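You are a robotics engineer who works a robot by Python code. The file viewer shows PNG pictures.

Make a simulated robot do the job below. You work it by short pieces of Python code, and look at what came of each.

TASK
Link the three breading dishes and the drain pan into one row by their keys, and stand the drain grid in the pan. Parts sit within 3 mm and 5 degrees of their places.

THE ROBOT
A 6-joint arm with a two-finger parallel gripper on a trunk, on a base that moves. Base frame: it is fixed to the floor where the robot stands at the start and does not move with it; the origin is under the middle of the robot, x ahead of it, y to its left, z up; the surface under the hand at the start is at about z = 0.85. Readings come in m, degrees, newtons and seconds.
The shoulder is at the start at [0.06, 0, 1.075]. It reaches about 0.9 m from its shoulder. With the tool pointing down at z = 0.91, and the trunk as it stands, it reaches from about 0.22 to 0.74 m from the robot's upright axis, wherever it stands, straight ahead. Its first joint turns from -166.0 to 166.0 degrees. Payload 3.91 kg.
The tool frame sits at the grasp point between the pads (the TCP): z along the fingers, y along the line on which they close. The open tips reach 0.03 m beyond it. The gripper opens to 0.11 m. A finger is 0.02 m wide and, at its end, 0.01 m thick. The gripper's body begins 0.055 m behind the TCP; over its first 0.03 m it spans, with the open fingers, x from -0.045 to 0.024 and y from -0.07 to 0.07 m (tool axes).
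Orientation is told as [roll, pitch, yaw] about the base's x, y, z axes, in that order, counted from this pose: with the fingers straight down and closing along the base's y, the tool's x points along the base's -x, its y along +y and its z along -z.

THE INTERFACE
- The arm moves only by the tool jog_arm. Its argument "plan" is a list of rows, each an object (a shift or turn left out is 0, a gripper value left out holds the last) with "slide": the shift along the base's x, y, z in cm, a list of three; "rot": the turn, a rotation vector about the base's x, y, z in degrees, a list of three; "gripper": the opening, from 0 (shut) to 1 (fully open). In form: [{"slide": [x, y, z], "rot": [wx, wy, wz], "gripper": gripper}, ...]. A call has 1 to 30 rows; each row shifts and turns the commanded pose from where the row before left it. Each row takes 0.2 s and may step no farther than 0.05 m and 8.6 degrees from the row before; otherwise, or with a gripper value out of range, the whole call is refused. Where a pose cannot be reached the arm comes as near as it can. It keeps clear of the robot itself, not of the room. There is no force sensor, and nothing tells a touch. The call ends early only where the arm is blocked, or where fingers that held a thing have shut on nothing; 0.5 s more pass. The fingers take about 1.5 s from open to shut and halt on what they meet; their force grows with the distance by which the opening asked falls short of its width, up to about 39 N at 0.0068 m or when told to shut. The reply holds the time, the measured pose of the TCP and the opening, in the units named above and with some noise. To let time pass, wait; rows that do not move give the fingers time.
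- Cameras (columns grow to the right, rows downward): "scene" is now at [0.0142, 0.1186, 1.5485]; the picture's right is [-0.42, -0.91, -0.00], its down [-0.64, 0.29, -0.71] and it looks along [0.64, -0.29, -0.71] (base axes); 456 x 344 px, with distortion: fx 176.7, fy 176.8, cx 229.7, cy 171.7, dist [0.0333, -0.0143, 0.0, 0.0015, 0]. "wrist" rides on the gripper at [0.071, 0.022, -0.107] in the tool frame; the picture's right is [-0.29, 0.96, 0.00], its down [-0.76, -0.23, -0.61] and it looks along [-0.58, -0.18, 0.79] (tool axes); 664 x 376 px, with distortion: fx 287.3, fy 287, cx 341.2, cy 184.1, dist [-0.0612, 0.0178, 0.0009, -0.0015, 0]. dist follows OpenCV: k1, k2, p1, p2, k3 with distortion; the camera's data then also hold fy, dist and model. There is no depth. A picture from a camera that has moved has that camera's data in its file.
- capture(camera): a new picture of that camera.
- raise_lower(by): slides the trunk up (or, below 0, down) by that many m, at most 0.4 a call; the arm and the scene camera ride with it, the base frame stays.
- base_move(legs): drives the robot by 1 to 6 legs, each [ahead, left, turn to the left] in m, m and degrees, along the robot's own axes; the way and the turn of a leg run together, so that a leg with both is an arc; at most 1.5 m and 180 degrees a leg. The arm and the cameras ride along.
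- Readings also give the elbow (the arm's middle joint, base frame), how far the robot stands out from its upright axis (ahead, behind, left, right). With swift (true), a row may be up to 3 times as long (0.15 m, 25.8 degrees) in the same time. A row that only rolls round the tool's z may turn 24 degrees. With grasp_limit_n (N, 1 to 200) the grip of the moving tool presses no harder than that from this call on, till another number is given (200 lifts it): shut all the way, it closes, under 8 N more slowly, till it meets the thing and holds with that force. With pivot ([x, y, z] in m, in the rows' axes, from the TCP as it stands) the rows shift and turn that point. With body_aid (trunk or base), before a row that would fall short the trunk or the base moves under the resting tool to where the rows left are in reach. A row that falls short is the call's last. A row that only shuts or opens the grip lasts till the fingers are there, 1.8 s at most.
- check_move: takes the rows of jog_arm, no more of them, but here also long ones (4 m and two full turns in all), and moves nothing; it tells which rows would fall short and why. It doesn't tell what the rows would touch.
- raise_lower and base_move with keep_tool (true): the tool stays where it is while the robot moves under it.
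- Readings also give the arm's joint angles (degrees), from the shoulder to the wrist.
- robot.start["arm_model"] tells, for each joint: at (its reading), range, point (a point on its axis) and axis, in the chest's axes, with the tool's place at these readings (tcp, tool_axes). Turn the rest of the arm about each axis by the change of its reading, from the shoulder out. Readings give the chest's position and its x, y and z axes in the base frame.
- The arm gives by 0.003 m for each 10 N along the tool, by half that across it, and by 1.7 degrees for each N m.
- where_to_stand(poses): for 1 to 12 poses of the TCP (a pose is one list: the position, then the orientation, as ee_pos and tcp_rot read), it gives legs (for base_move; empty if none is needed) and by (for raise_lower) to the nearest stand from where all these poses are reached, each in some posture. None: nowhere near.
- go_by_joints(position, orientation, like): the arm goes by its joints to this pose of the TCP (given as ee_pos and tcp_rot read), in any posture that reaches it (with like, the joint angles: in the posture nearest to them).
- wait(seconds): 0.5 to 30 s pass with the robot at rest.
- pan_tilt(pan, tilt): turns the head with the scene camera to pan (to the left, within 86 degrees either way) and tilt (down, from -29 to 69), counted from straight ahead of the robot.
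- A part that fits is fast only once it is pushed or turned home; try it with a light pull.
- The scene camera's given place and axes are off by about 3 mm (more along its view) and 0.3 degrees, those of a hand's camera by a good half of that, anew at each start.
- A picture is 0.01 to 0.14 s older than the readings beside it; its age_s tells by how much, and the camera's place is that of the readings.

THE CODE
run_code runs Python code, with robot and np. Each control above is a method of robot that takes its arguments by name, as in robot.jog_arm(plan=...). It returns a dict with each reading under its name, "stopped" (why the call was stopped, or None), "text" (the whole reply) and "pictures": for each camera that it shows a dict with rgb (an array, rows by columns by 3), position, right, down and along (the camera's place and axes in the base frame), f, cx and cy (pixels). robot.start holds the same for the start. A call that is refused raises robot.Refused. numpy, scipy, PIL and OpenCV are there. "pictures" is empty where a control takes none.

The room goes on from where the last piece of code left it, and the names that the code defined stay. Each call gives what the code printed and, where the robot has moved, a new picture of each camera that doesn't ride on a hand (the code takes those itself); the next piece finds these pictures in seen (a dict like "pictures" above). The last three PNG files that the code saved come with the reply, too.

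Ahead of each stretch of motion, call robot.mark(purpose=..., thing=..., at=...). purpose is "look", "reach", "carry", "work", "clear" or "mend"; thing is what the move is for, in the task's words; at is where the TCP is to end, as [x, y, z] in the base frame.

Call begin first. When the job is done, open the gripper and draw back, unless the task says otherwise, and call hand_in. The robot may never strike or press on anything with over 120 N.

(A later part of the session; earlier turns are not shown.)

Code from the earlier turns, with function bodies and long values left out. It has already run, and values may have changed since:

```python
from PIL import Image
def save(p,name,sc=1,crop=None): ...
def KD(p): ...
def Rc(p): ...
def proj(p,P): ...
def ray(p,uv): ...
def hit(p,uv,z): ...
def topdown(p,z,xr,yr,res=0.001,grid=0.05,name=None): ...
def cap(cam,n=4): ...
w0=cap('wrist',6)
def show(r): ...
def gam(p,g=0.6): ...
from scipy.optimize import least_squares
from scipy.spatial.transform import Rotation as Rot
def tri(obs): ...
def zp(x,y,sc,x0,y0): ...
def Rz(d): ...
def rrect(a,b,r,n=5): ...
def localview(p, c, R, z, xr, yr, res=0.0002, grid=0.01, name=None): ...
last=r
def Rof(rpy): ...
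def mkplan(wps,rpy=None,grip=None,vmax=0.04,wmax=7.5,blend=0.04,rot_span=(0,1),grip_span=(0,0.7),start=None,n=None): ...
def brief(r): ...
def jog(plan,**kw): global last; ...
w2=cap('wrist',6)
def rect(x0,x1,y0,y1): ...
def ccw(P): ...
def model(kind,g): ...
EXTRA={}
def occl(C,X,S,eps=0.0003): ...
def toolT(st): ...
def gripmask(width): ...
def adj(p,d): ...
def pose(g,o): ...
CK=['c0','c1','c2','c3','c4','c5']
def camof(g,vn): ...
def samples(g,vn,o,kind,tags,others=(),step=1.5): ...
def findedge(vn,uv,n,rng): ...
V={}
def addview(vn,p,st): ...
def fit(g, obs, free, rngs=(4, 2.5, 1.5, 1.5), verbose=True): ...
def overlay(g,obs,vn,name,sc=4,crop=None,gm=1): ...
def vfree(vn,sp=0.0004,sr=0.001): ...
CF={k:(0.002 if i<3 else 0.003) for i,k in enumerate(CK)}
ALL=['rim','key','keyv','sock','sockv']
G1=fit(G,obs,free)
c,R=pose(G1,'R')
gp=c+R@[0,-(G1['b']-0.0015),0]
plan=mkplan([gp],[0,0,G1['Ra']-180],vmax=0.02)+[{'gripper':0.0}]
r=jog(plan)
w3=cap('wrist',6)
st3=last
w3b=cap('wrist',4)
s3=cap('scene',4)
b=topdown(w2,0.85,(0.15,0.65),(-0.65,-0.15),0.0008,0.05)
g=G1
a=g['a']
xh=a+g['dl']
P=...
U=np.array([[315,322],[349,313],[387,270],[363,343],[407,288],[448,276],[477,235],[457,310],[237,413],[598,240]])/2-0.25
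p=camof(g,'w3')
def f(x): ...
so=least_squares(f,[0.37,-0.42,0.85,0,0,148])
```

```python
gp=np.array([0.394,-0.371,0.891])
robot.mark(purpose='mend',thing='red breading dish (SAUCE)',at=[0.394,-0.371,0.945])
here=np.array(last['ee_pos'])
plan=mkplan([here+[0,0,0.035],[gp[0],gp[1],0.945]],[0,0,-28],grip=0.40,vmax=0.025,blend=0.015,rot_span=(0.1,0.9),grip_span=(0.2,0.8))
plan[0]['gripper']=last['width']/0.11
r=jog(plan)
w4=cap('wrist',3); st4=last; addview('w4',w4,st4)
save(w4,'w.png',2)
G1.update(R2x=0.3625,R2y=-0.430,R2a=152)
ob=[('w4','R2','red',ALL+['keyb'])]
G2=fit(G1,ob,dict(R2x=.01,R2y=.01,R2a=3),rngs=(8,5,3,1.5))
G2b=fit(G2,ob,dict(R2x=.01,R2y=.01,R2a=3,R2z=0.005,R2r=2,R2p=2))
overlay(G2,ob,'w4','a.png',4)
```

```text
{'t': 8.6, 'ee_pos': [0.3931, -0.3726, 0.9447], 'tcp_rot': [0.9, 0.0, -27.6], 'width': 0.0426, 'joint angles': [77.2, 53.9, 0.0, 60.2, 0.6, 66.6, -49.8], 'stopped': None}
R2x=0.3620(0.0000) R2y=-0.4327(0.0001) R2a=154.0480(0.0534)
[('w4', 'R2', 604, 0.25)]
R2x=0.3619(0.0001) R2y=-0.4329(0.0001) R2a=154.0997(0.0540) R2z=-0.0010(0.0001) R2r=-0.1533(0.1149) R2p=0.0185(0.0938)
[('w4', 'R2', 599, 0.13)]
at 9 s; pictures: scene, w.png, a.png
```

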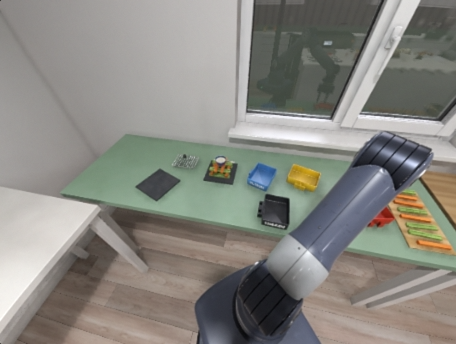

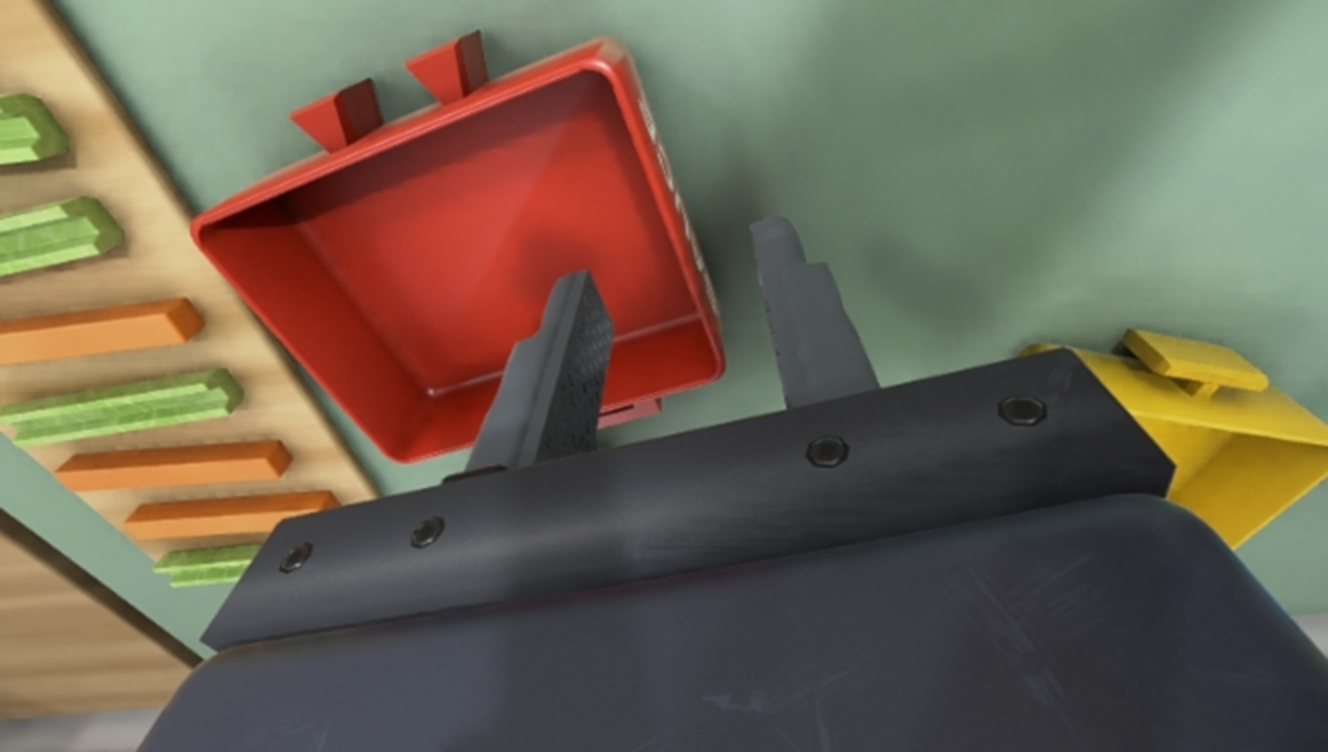

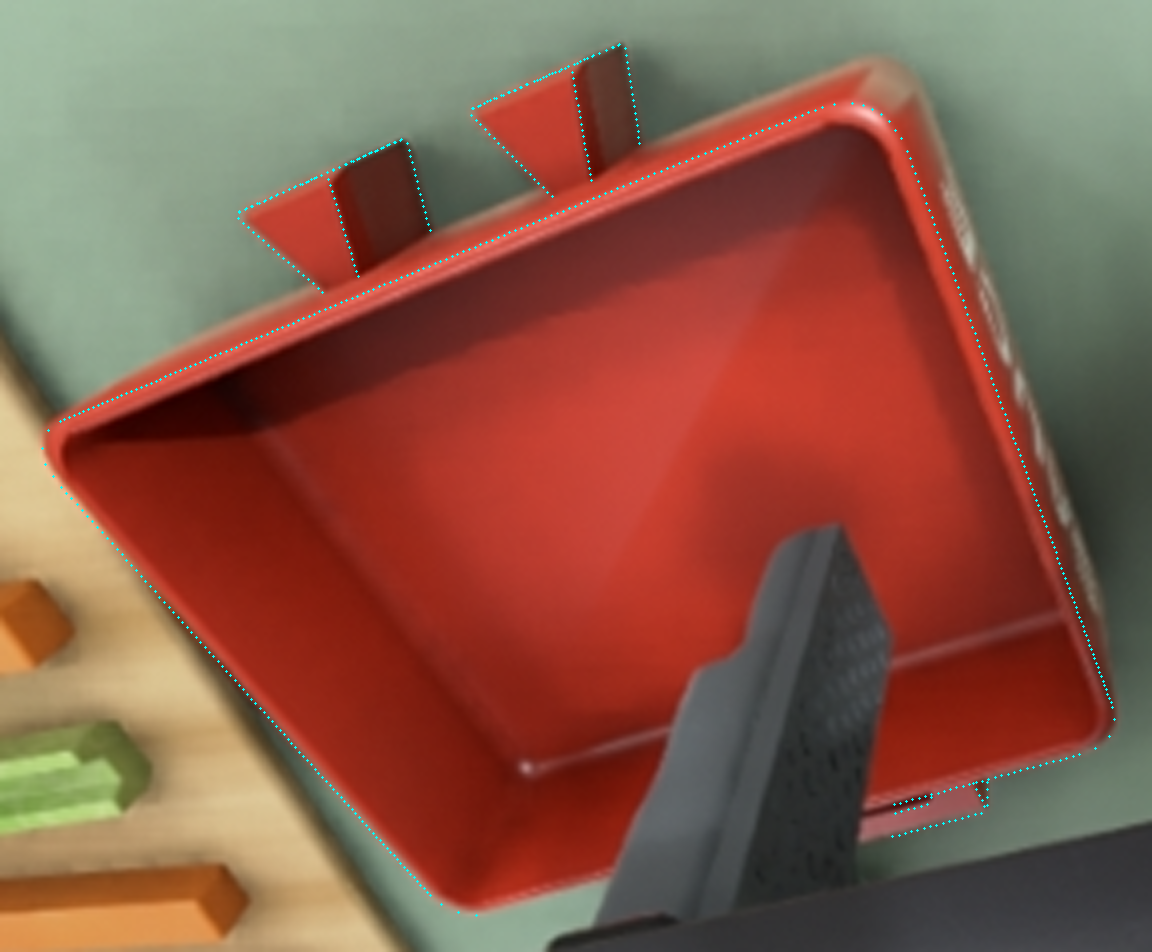

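```python
c,R=pose(G2b,'R2'); gp=c+R@[0,-(G1['b']-0.0015),0]; gp[2]=0.891; print(gp)
robot.mark(purpose='reach',thing='red breading dish (SAUCE)',at=list(map(float,gp)))
yaw=G2b['R2a']-180
r=jog(mkplan([[gp[0],gp[1],0.919]],[0,0,yaw],vmax=0.015))
w5=cap('wrist',2); addview('w5',w5,last)
ob=[('w5','R2','red',ALL+['keyb'])]
G3=fit(G2b,ob,dict(R2x=.01,R2y=.01,R2a=3,R2z=0.003),rngs=(5,3,1.5))
save(w5,'w.png',2); overlay(G3,ob,'w5','a.png',3)
```

```text
[ 0.3914 -0.3722  0.891 ]
{'t': 9.5, 'ee_pos': [0.3916, -0.3715, 0.9189], 'tcp_rot': [-0.2, 0.1, -26.0], 'width': 0.0426, 'joint angles': [77.1, 55.5, 0.0, 62.0, -0.2, 62.3, -51.0], 'stopped': None}
R2x=0.3628(0.0001) R2y=-0.4314(0.0001) R2a=154.1756(0.0622) R2z=0.0011(0.0002)
[('w5', 'R2', 600, 0.16)]
at 9 s; pictures: scene, w.png, a.png
```

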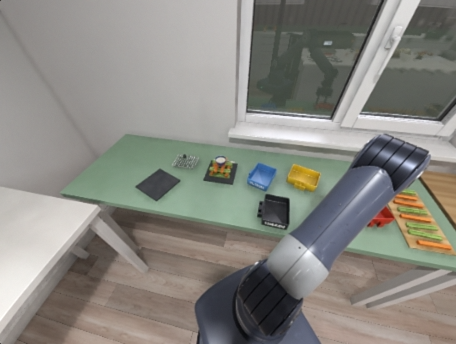

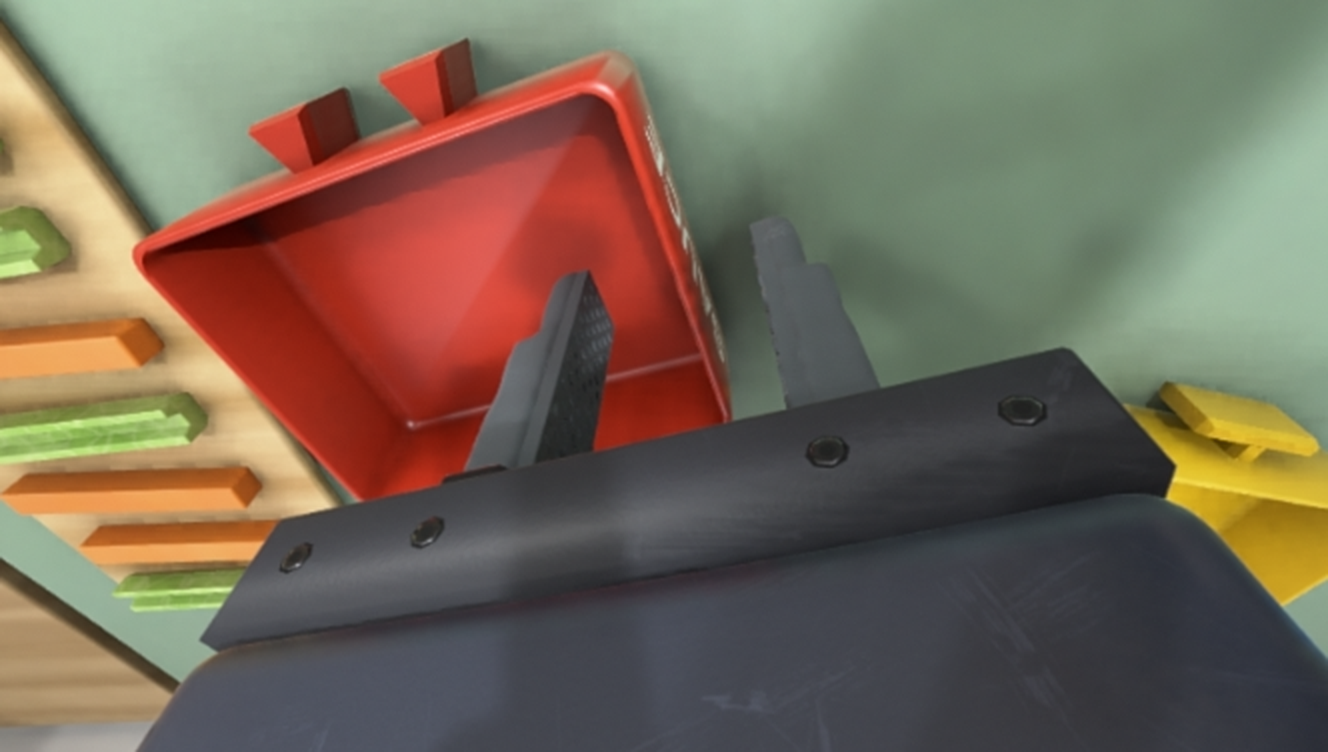

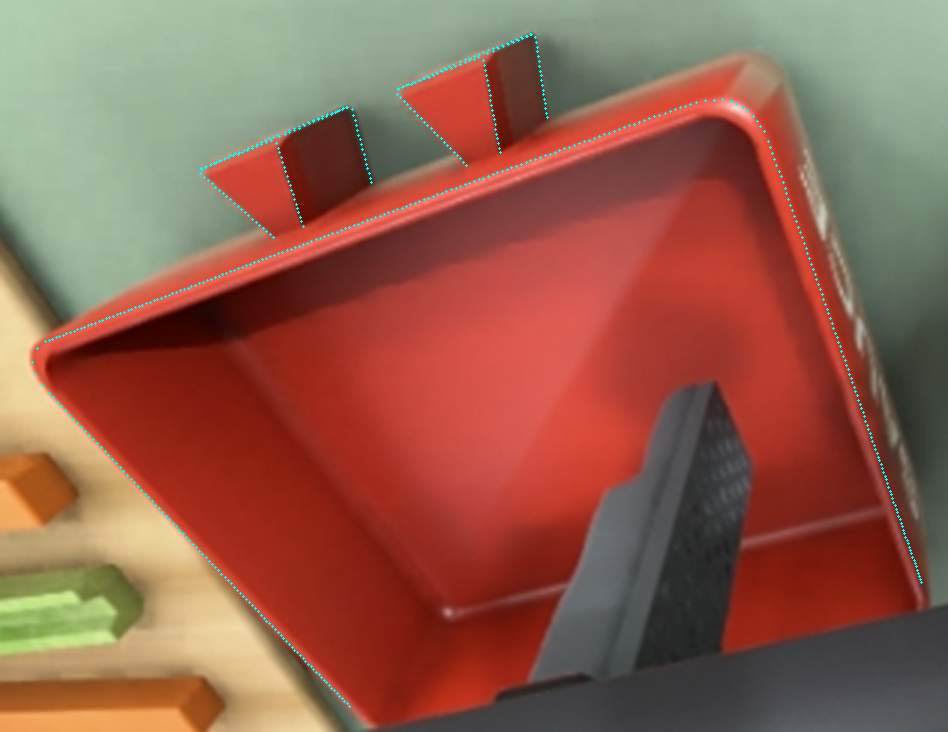

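```python
c,R=pose(G3,'R2'); gp=c+R@[0,-(G1['b']-0.0015),0]; gp[2]=0.891; print(gp)
r=jog(mkplan([gp],[0,0,G3['R2a']-180],vmax=0.015)+[{'gripper':0.0}])
w6=cap('wrist',3); addview('w6',w6,last)
G3.update(R3x=G3['R2x'],R3y=G3['R2y'],R3a=G3['R2a'])
ob=[('w6','R3','red',ALL+['keyb'])]
G4=fit(G3,ob,dict(R3x=.01,R3y=.01,R3a=3,R3z=0.003,R3r=2,R3p=2),rngs=(5,3,1.5))
save(w6,'w.png',2); overlay(G4,ob,'w6','a.png',3)
```

```text
[ 0.3922 -0.3706  0.891 ]
{'t': 11.1, 'ee_pos': [0.392, -0.3719, 0.8906], 'tcp_rot': [0.0, -0.2, -26.0], 'width': 0.0028, 'joint angles': [77.2, 58.1, 0.0, 62.5, 0.2, 59.2, -51.2], 'stopped': None}
R3x=0.3633(0.0001) R3y=-0.4311(0.0003) R3a=153.9380(0.0638) R3z=0.0023(0.0004) R3r=-0.0898(0.2203) R3p=0.6692(0.1189)
[('w6', 'R3', 496, 0.17)]
at 11 s; pictures: scene, w.png, a.png
```

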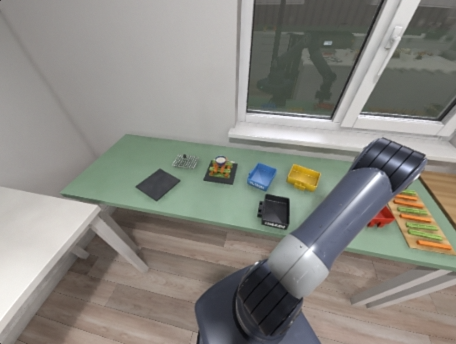

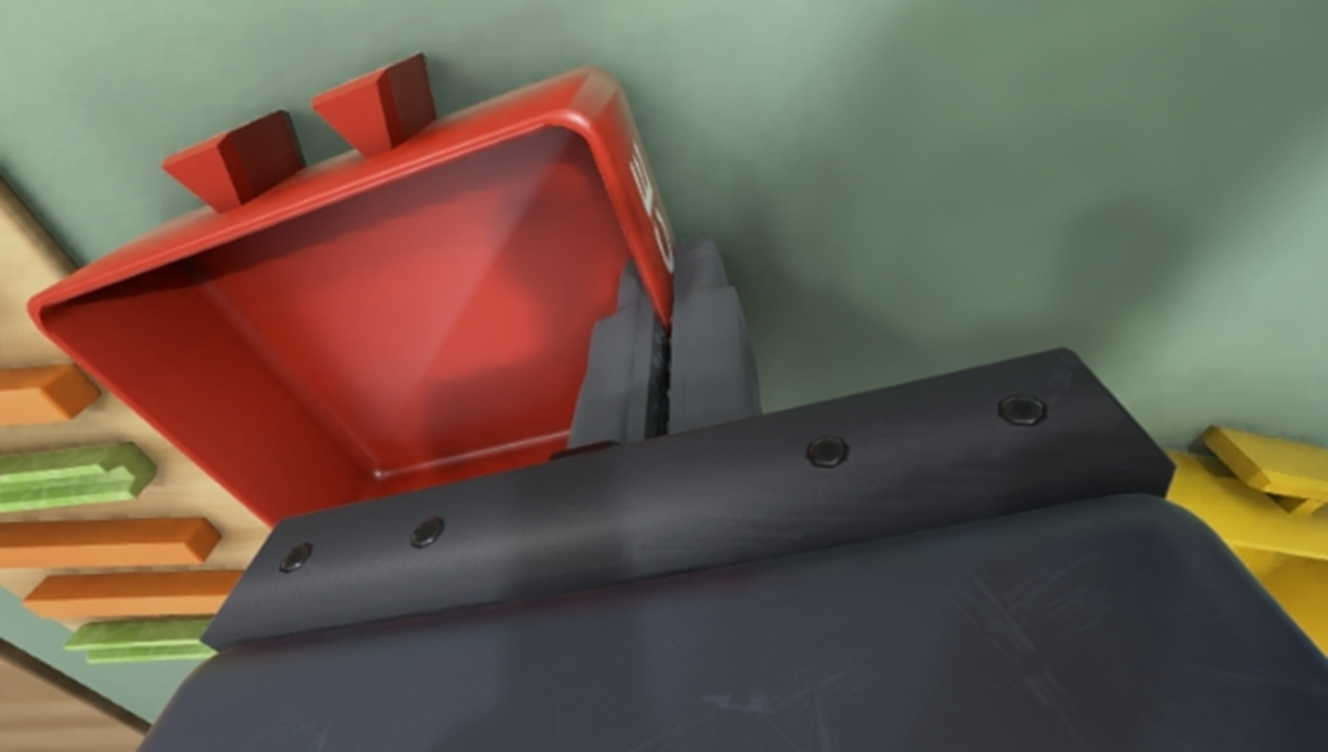

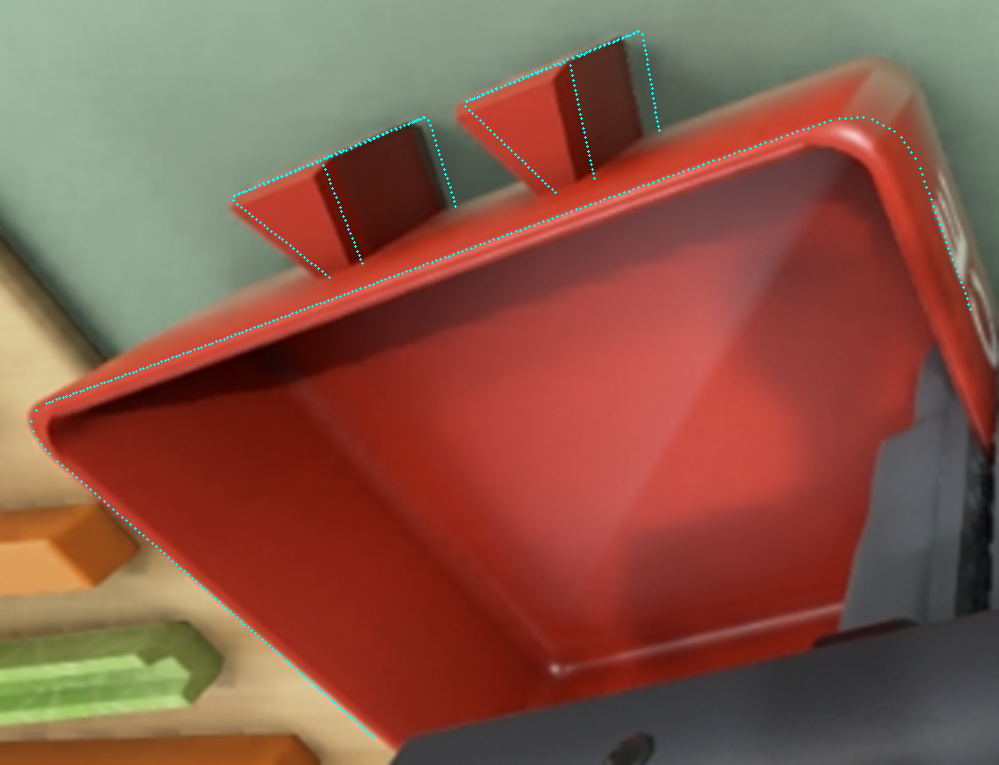

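```python
G4=dict(G3); G4.update(R3x=G3['R2x']-0.0014,R3y=G3['R2y']-0.0028,R3a=154,R3z=0.0005)
ob=[('w6','R3','red',ALL+['keyb'])]
G4=fit(G4,ob,dict(R3x=.01,R3y=.01,R3a=3,R3z=0.003,R3r=2,R3p=2),rngs=(5,3,1.5))
def intool(g,o,st):
    c,R=pose(g,o); tc,tR=toolT(st); return (c-tc)@tR, tR.T@R
ci,Ri=intool(G4,'R3',last); print(ci,Rot.from_matrix(np.diag([1,-1,-1])@Ri).as_euler('xyz',degrees=True))
overlay(G4,ob,'w6','a.png',3)
for vn in ['w2','w3','w4','w5','w6']:
    tc,tR=toolT(V[vn]['st']); p=V[vn]['p']; print((p['position']-tc)@tR,(Rc(p)@tR).ravel())
# finger tips in the tool frame
ims=[]
for p,st in [(w0,robot.start),(w5,V['w5']['st'])]:
    tc,tR=toolT(st); ims.append(localview(gam(adj(p,[G4[k] for k in CK])),tc,tR@np.diag([1,-1,-1]),-0.03,(-0.04,0.04),(-0.08,0.08)))
Image.fromarray(np.hstack(ims)).save('b.png')
```

```text
R3x=0.3619(0.0001) R3y=-0.4338(0.0003) R3a=154.1376(0.0542) R3z=0.0004(0.0004) R3r=-0.6027(0.1952) R3p=0.3637(0.1111)
[('w6', 'R3', 607, 0.24)]
[ 0.0001 -0.0689  0.0409] [-0.6032  0.1637  0.1376]
[ 0.0713  0.0234 -0.1073] [-0.2902  0.957   0.0003 -0.7597 -0.2302 -0.6082 -0.5819 -0.1767  0.7938]
[ 0.0707  0.0207 -0.105 ] [-0.2892  0.9573 -0.0046 -0.76   -0.2325 -0.6069 -0.582  -0.172   0.7948]
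[ 0.0718  0.0221 -0.1051] [-0.2907  0.9568  0.0001 -0.7601 -0.2308 -0.6074 -0.5811 -0.1766  0.7944]
[ 0.0717  0.0229 -0.1071] [-0.2894  0.9572  0.0006 -0.7601 -0.2294 -0.6079 -0.5818 -0.1764  0.794 ]
[ 0.0712  0.0213 -0.1064] [-0.2919  0.9564 -0.0007 -0.7591 -0.2321 -0.6082 -0.5819 -0.177   0.7937]
at 11 s; pictures: a.png, b.png
```

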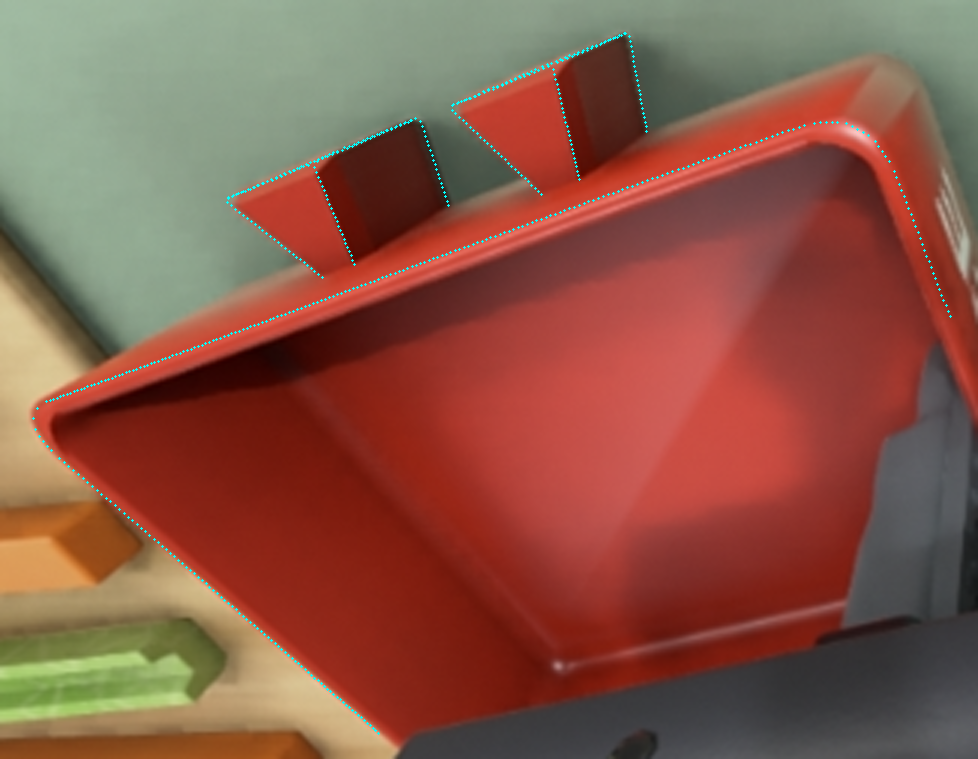

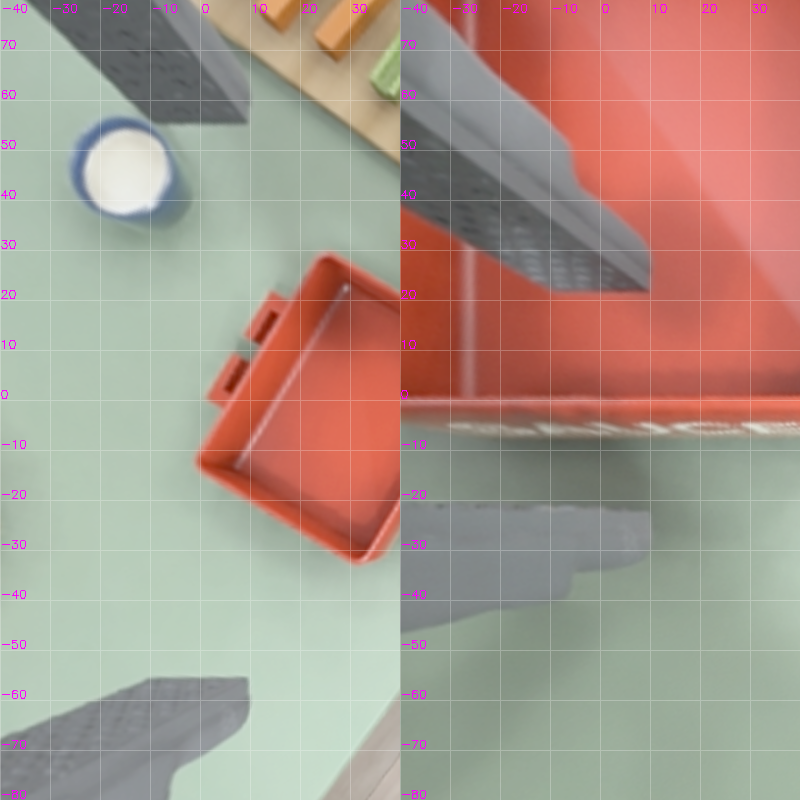

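```python
cK,RK=pose(G1,'K')
tg=cK+RK@[-0.130,-0.0675,0]; tg[2]=0.947; print(tg)
here=np.array(last['ee_pos'])
plan=mkplan([[here[0],here[1],0.99],[tg[0],tg[1],0.99],tg],[0,0,G1['Ka']-180],vmax=0.04,blend=0.06,rot_span=(0.1,0.9))
print(len(plan),robot.check_move(plan=plan)['text'])
robot.mark(purpose='carry',thing='red breading dish (SAUCE)',at=[float(tg[0]),float(tg[1]),0.891])
r=jog(plan)
w7=cap('wrist',4); addview('w7',w7,last)
save(gam(w7,0.7),'w.png',2)
```

```text
[0.5574 0.0789 0.947 ]
17 every row is in reach
{'t': 15.1, 'ee_pos': [0.558, 0.0823, 0.9458], 'tcp_rot': [0.0, 0.2, 50.9], 'width': 0.0028, 'joint angles': [19.0, 22.2, 0.0, 116.4, -0.2, 41.5, -69.7], 'stopped': None}
at 15 s; pictures: scene, w.png
```

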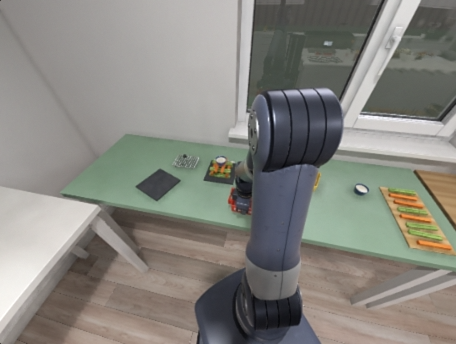

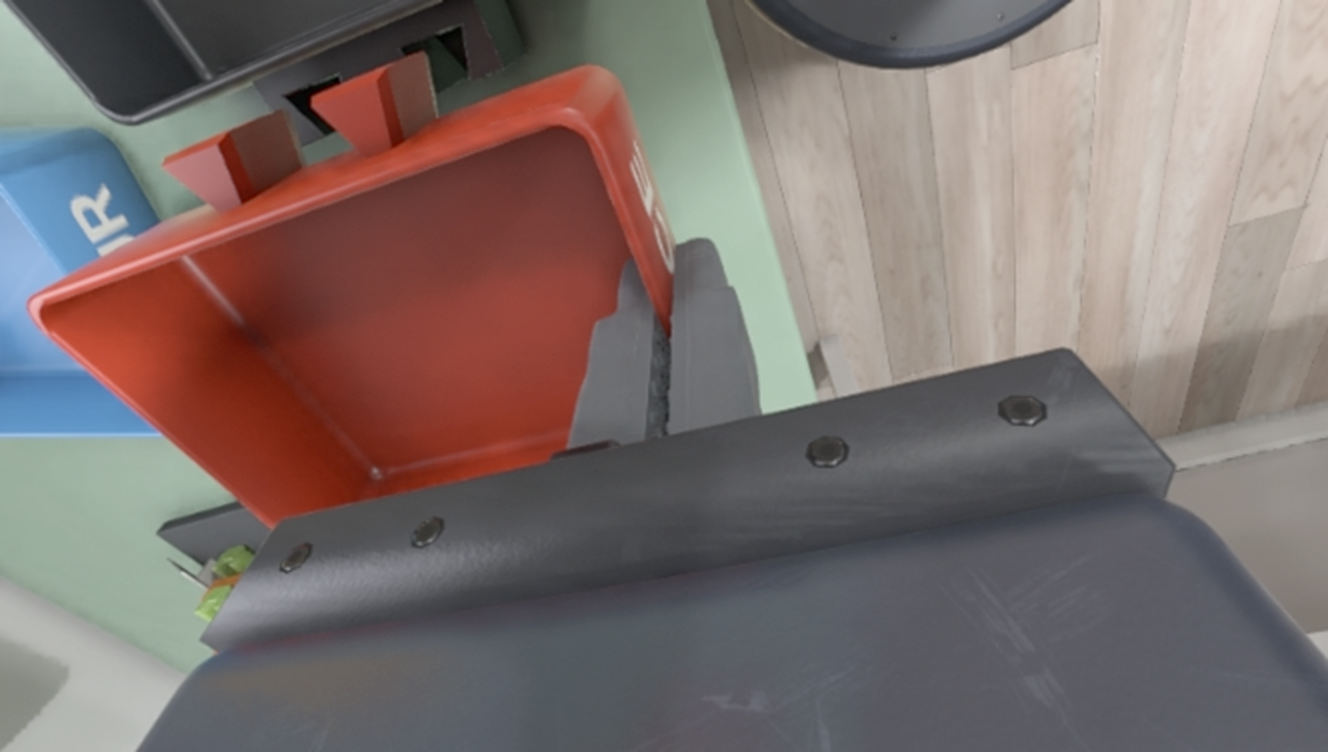

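```python
save(gam(w7,0.6),'w.png',6,(50,0,280,115))
cK,RK=pose(G4,'K')
localview(gam(camof(G4,'w7'),0.6),cK,RK,0.0278,(-0.095,-0.035),(-0.05,0.05),res=0.0001,grid=0.005,name='a.png');
print(w7['position'],w7['age_s'])
```

```text
[0.496  0.0413 1.0534] 0.104
at 15 s; pictures: w.png, a.png
```

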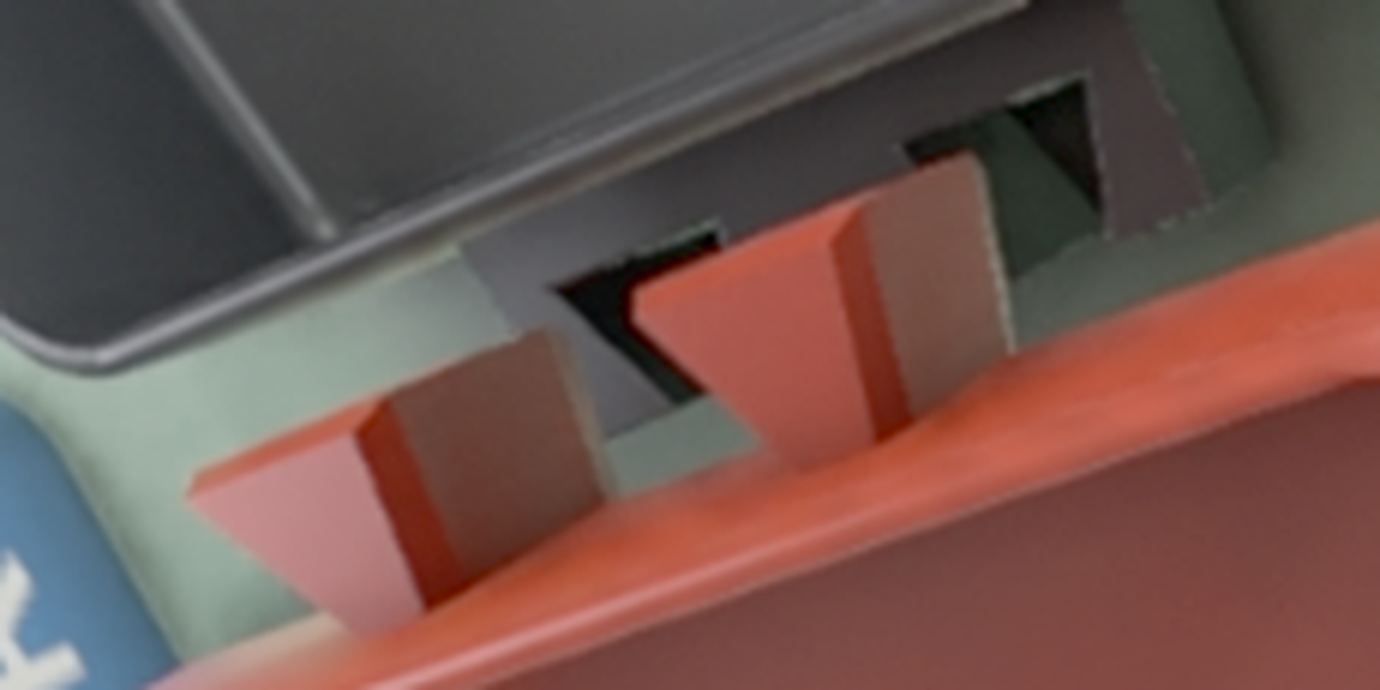

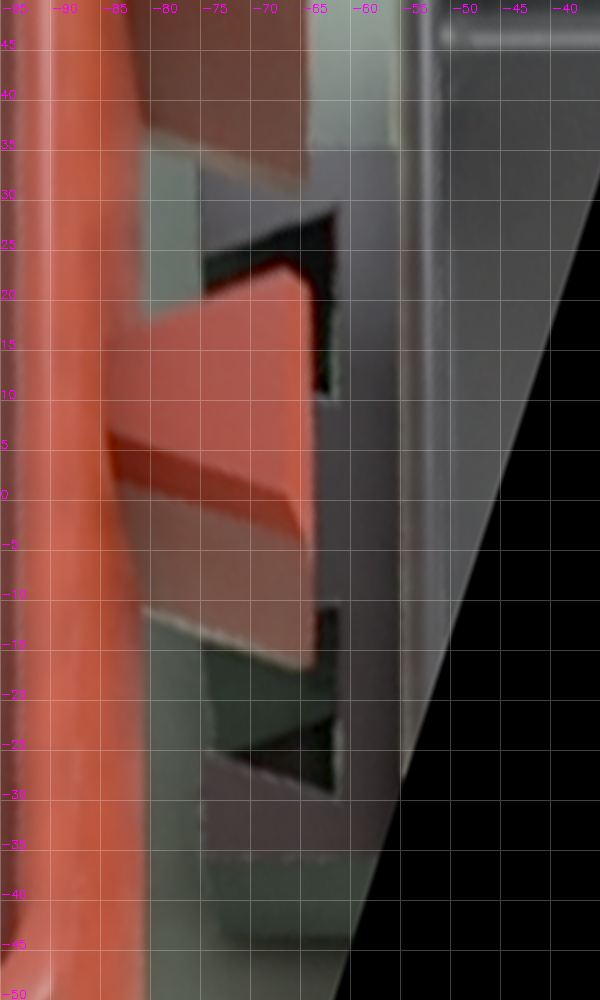

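```python
def model(kind,g):
    a,b,H,t=g['a'],g['b'],g['H'],g['t']
    E=[];S=[]
    def poly(P,z,tag,closed=False):
        P=np.array(P,float); n=len(P)
        for i in range(n if closed else n-1): E.append(((P[i,0],P[i,1],z),(P[(i+1)%n,0],P[(i+1)%n,1],z),tag))
    def vert(P,z0,z1,tag):
        for q in P: E.append(((q[0],q[1],z0),(q[0],q[1],z1),tag))
    RR=rrect(a,b,g['r'],4)
    poly(RR,H,'rim',True); poly(rrect(a-t,b-t,g['r']-t,4),H,'rimin',True); poly(RR,0,'bot',True)
    poly(RR[3:5],H,'rimfar'); poly(RR[7:9],H,'rimsock'); poly(RR[11:13],H,'rimnear'); poly(RR[[15,0]],H,'rimkey')
    poly([[a-t,-b+0.009],[a-t,b-0.009]],H,'inkey'); poly([[-a+0.009,-b+t],[a-0.009,-b+t]],H,'innear')
    e=0.004
    S+=[(rect(a-t,a,-b+e,b-e),0,H),(rect(-a,-a+t,-b+e,b-e),0,H),(rect(-a+e,a-e,b-t,b),0,H),(rect(-a+e,a-e,-b,-b+t),0,H),(rrect(a,b,g['r'],3),0,H-0.002)]
    ch,cz=g['ch'],g['cz']; z0,z1=g['k0'],g['k1']
    for sg in (1,-1):
        m=np.array([1,sg])
        if kind=='red':
            def dv(i):
                sl=(g['dh']-g['dn'])/g['dl']; s=i*np.hypot(1,sl)
                return np.array([[a,g['dc']-g['dn']+s],[a+g['dl']-i,g['dc']-g['dh']+s+i*sl],[a+g['dl']-i,g['dc']+g['dh']-s-i*sl],[a,g['dc']+g['dn']-s]])*m
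            P=dv(0)
            poly(dv(ch)[:2],z1,'keyt'); poly(dv(ch)[2:],z1,'keyt'); poly(dv(ch)[1:3],z1,'keyth'); poly(P,z1-cz,'key'); poly(P,z0+cz,'keyb'); poly(dv(ch),z0,'keybb'); vert(P[1:3],z0+cz,z1-cz,'keyv'); S+=[(ccw(P),z0+cz,z1-cz),(ccw(dv(ch)),z0,z1)]
            P=np.array([[-a,g['To']],[-a-g['Td'],g['To']],[-a-g['Td'],g['Tn']],[-a-g['Tx'],g['Tn']],[-a-g['Tx'],g['Ti']],[-a-g['Tb'],g['Ti']],[-a-g['Tb'],0]])*m
            poly(P[:6],g['hs'],'sock'); poly(P[5:],g['hs'],'sockback'); poly(P[:3],0,'sockb'); vert(P[1:3],0,g['hs'],'sockv')
            S+=[(ccw(rect(-a-g['Td'],-a,g['Ti'],g['To'])*m),0,g['hs']),(ccw(rect(-a-g['Td'],-a-g['Tx'],g['Tn'],g['To'])*m),0,g['hs'])]
        if kind=='black':
            x0,x1=-a-g['Db'],-a-g['Dd']; c=g['dc']
            P=np.array([[-a,g['Do']],[x1,g['Do']],[x1,c+g['Dn']],[x0,c+g['Dw']],[x0,c-g['Dw']],[x1,c-g['Dn']],[x1,0]])*m
            poly(P,g['hs'],'sock'); poly(P[:3],0,'sockb'); poly(P[5:],0,'sockb'); vert([P[1],P[2],P[5]],0,g['hs'],'sockv')
            S+=[(ccw(P[:4]),0,g['hs']),(ccw(np.r_[P[4:],[[x0,0]]]),0,g['hs'])]
        if kind=='yellow':
            def tk(i): return np.array([[a,g['tn']-i],[a+g['t0']+i,g['tn']-i],[a+g['t0']+i,g['tw']-i],[a+g['t1']-i,g['tw']-i],[a+g['t1']-i,0]])*m
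            P=tk(0)
            poly(tk(ch)[:4],z1,'keyt'); poly(tk(ch)[3:],z1,'keyth'); poly(P,z1-cz,'key'); poly(P,z0+cz,'keyb'); poly(tk(ch),z0,'keybb'); vert(P[2:4],z0+cz,z1-cz,'keyv')
            for i,za,zb in [(0,z0+cz,z1-cz),(ch,z0,z1)]:
                S+=[(ccw(rect(a,a+g['t0']+0.003,-0.001,g['tn']-i)*m),za,zb),(ccw(rect(a+g['t0']+i,a+g['t1']-i,-0.001,g['tw']-i)*m),za,zb)]
        if kind in EXTRA: EXTRA[kind](g,m,poly,vert,S)
    return E,S
MOUNT=np.array([0.0712,0.022,-0.1067]); U_,_,V_=np.linalg.svd(np.array([[-0.2905,0.9569,0],[-0.7597,-0.2306,-0.608],[-0.5817,-0.1766,0.794]])); MR=U_@V_
def camtool(vn):
    p=V[vn]['p']; tR=Rc(p).T@MR; return p['position']-tR@MOUNT,tR
def setpose(g,o,c,R):
    e=Rot.from_matrix(R).as_euler('xyz',degrees=True)
    g.update({o+'x':c[0],o+'y':c[1],o+'z':c[2]-g['zt'],o+'r':e[0],o+'p':e[1],o+'a':e[2]%360})
def carry(g,o_from,v_from,o_to,v_to):
    c,R=pose(g,o_from); t0,R0_=camtool(v_from); t1,R1=camtool(v_to); D=R1@R0_.T
    setpose(g,o_to,t1+D@(c-t0),D@R)
def p6(o,sz=0.003,sr=2): return {o+'x':.005,o+'y':.005,o+'a':3,o+'z':sz,o+'r':sr,o+'p':sr}
def p3(o): return {o+'x':.005,o+'y':.005,o+'a':3}
G5=dict(G4); G5.update(ch=0.0012,cz=0.003,k0=0,k1=0.0278,dl=0.0150,dh=0.009,dn=0.0036,Db=0.007,Dd=0.0207,Dw=0.0097,Dn=0.0048)
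carry(G5,'R3','w6','R4','w7')
G5.update(R5x=0.3639,R5y=-0.4346,R5z=-0.005,R5a=152)
HK=['rimfar','inkey','innear','keyt','key','keyb']
obs=[('w2','R','red',HK+['rimsock','sock']),('w4','R2','red',HK+['rimsock','sock']),('w5','R2','red',HK),('w6','R3','red',HK),('w7','R4','red',HK+['keyth']),('w3','R5','red',['rimfar','keyt','keyv','keyb']),('w7','K','black',['sock','rimfar'],[('R4','red')]),('w1','K','black',['sock']),('w0','R','red',['sock','rimfar','rimnear','rimsock','key']),('w1','R','red',['sock','rimsock'])]
free=dict(**p3('R'),**p3('R2'),**p3('K'),**p6('R3'),**p6('R4'),**p6('R5'),**{k:0.001 for k in ['a','b','H','t','zt','hs','k1','ch','cz','dc','dn','dh','dl','Do','Dd','Dn','Dw','Db']},**CF)
for vn in ['w0','w1','w2','w4','w5','w7']: free.update(vfree(vn,0.0007))
G5=fit(G5,obs,free,rngs=(2.5,1.5,1.2))
overlay(G5,obs,'w7','a.png',6,crop=(50,0,280,115),gm=0.6); overlay(G5,obs,'w3','b.png',8,crop=(140,105,260,185),gm=0.6)
def rel(g,o,base):
    c,R=pose(g,o); cb,Rb=pose(g,base); return (c-cb)@Rb,Rb.T@R
d,D=rel(G5,'R4','K'); print(d,Rot.from_matrix(D).as_euler('xyz',degrees=True))
for sg in (1,-1): print(d+D@[G5['a']+G5['dl'],sg*G5['dc'],0], -G5['a']-G5['Db'])
```

```text
Rx=0.3280(0.0010) Ry=-0.3747(0.0009) Ra=148.8388(0.1423) R2x=0.3624(0.0011) R2y=-0.4323(0.0010) R2a=154.2099(0.1415) Kx=0.5277(0.0010) Ky=-0.0650(0.0011) Ka=231.2293(0.2024) R3x=0.3617(0.0010) R3y=-0.4344(0.0010) R3a=154.1289(0.1573) R3z=0.0004(0.0005) R3r=-0.3178(0.2105) R3p=0.0605(0.1516) R4x=0.6100(0.0010) R4y=0.0389(0.0011) R4a=230.9169(0.1594) R4z=0.0564(0.0008) R4r=-0.7783(0.2472) R4p=-0.7501(0.1629) R5x=0.3643(0.0010) R5y=-0.4293(0.0012) R5a=152.9976(0.2248) R5z=-0.0002(0.0008) R5r=-0.6780(0.2903) R5p=-0.4883(0.3277) a=0.0544(0.0002) b=0.0693(0.0003) H=0.0437(0.0003) t=0.0022(0.0003) zt=0.8491(0.0009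) hs=0.0275(0.0003) k1=0.0267(0.0002) ch=0.0013(0.0000) cz=0.0034(0.0001) dc=0.0200(0.0001) dn=0.0043(0.0001) dh=0.0094(0.0001) dl=0.0146(0.0003) Do=0.0359(0.0002) Dd=0.0206(0.0007) Dn=0.0046(0.0002) Dw=0.0096(0.0002) Db=0.0070(0.0007) c0=0.0007(0.0009) c1=0.0014(0.0010) c2=-0.0009(0.0009) c3=0.0031(0.0016) c4=0.0002(0.0018) c5=0.0018(0.0020)
[('w2', 'R', 563, 0.14), ('w4', 'R2', 583, 0.16), ('w5', 'R2', 575, 0.2), ('w6', 'R3', 539, 0.19), ('w7', 'R4', 578, 0.19), ('w3', 'R5', 160, 0.15), ('w7', 'K', 111, 0.23), ('w1', 'K', 28, 0.09), ('w0', 'R', 231, 0.25), ('w1', 'R', 141, 0.21)]
[-0.1326 -0.0009  0.0564] [-0.7783 -0.7501 -0.3124]
[-0.0635  0.0187  0.057 ] -0.06142249459916859
[-0.0637 -0.0212  0.0576] -0.06142249459916859
at 15 s; pictures: a.png, b.png
```

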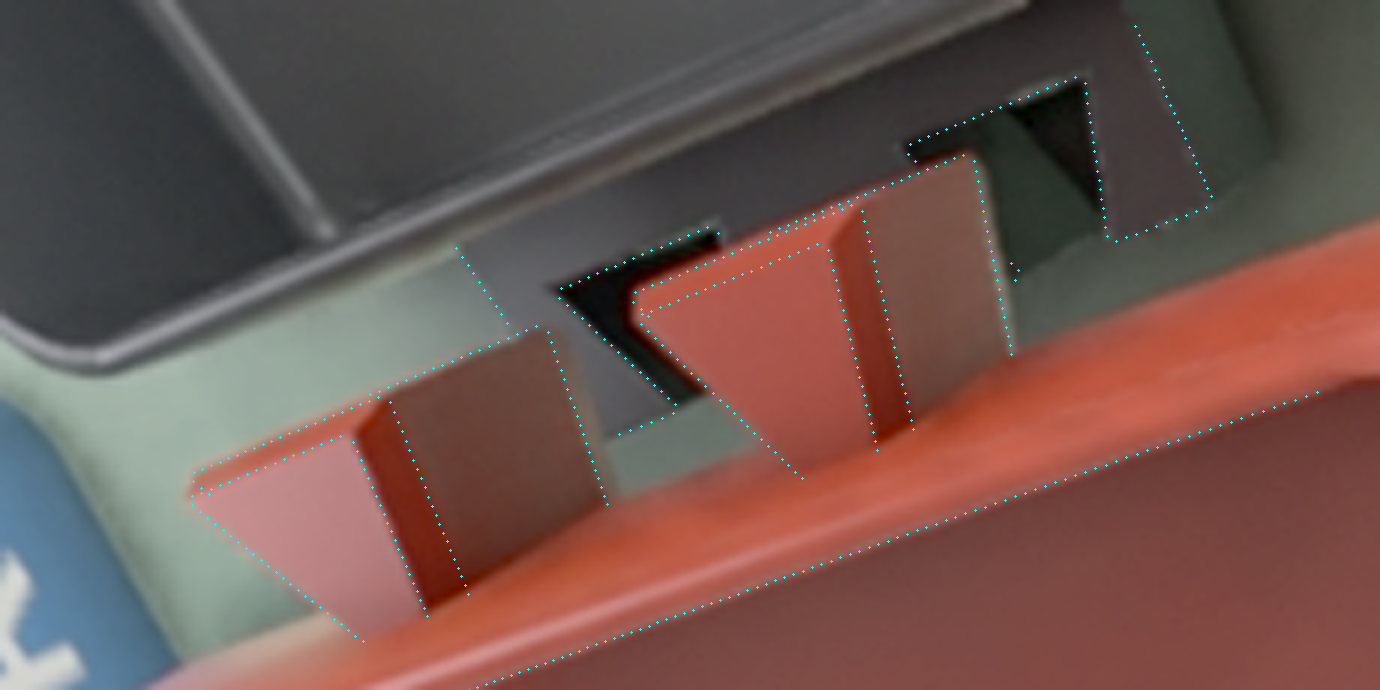

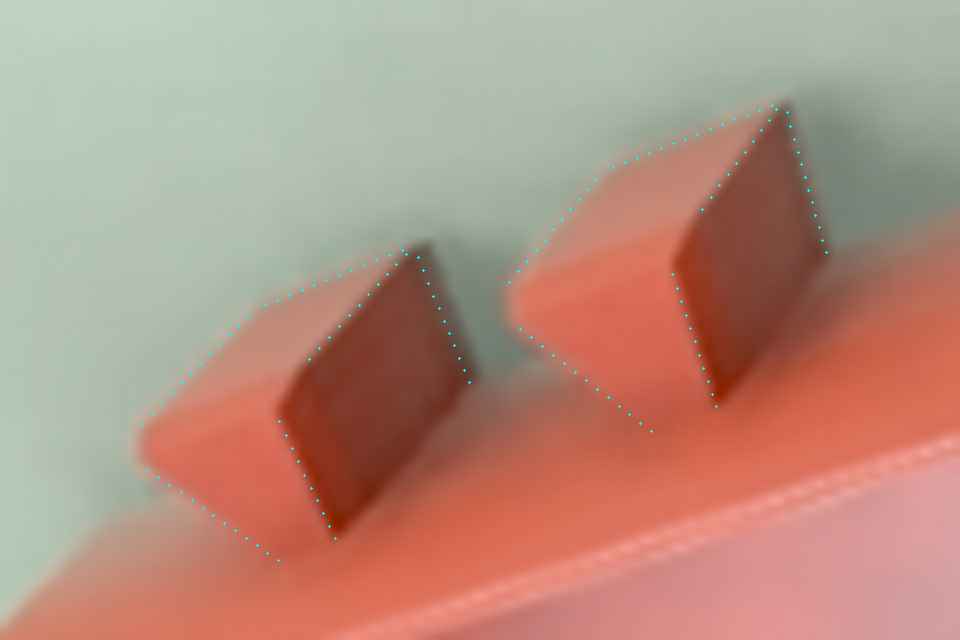

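```python
G6=dict(G5); G6.update(ch=0.001,cz=0.004,k1=0.0278,hs=0.0278,dh=0.0092,dn=0.0039)
for k in CK:
    G6[k]=0
    for vn in V: G6[vn+k]=0
G6['c1']=0.0008;G6['c0']=0.0005
HK=['rimfar','inkey','innear','keyt','key','keybb']
obs=[('w2','R','red',HK+['rimsock','sock']),('w4','R2','red',HK+['rimsock','sock']),('w5','R2','red',HK),('w6','R3','red',HK),('w7','R4','red',HK+['keyth']),('w3','R5','red',['rimfar','keyt','keyv','keybb']),('w7','K','black',['sock','rimfar'],[('R4','red')]),('w1','K','black',['sock']),('w0','R','red',['sock','rimfar','rimnear','rimsock']),('w1','R','red',['sock','rimsock'])]
G6=fit(G6,obs,free,rngs=(3,2,1.5,1.2))
overlay(G6,obs,'w7','a.png',6,crop=(50,0,280,115),gm=0.6); overlay(G6,obs,'w3','b.png',8,crop=(140,105,260,185),gm=0.6); overlay(G6,obs,'w7','c.png',3)
d,D=rel(G6,'R4','K'); print(d,Rot.from_matrix(D).as_euler('xyz',degrees=True))
for sg in (1,-1): print(d+D@[G6['a']+G6['dl'],sg*G6['dc'],0], -G6['a']-G6['Db'])
```

```text
Rx=0.3284(0.0010) Ry=-0.3747(0.0009) Ra=148.8788(0.1503) R2x=0.3626(0.0011) R2y=-0.4323(0.0011) R2a=154.2580(0.1446) Kx=0.5277(0.0010) Ky=-0.0651(0.0011) Ka=231.3051(0.2040) R3x=0.3617(0.0010) R3y=-0.4346(0.0010) R3a=154.1970(0.1673) R3z=0.0002(0.0005) R3r=-0.1878(0.2231) R3p=0.0766(0.1927) R4x=0.6098(0.0010) R4y=0.0393(0.0011) R4a=230.9304(0.1638) R4z=0.0570(0.0007) R4r=-1.0921(0.1984) R4p=-0.6619(0.1885) R5x=0.3645(0.0010) R5y=-0.4298(0.0013) R5a=153.0546(0.2286) R5z=-0.0005(0.0008) R5r=-0.5609(0.2711) R5p=-0.4460(0.3212) a=0.0546(0.0003) b=0.0695(0.0003) H=0.0444(0.0003) t=0.0023(0.0003) zt=0.8487(0.0009) hs=0.0283(0.0003) k1=0.0274(0.0002) ch=0.0013(0.0000) cz=0.0033(0.0001) dc=0.0200(0.0001) dn=0.0044(0.0001) dh=0.0095(0.0001) dl=0.0145(0.0003) Do=0.0360(0.0002) Dd=0.0206(0.0007) Dn=0.0046(0.0002) Dw=0.0096(0.0002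) Db=0.0071(0.0007) c0=0.0007(0.0009) c1=0.0013(0.0010) c2=-0.0014(0.0010) c3=0.0008(0.0019) c4=0.0011(0.0018) c5=0.0015(0.0020)
[('w2', 'R', 526, 0.17), ('w4', 'R2', 548, 0.16), ('w5', 'R2', 542, 0.22), ('w6', 'R3', 495, 0.24), ('w7', 'R4', 534, 0.17), ('w3', 'R5', 154, 0.19), ('w7', 'K', 112, 0.22), ('w1', 'K', 28, 0.09), ('w0', 'R', 190, 0.27), ('w1', 'R', 141, 0.2)]
[-0.1328 -0.0012  0.057 ] [-1.0921 -0.6619 -0.3747]
[-0.0636  0.0183  0.0574] -0.061651247803882224
[-0.0638 -0.0217  0.0581] -0.061651247803882224
at 15 s; pictures: a.png, b.png, c.png
```

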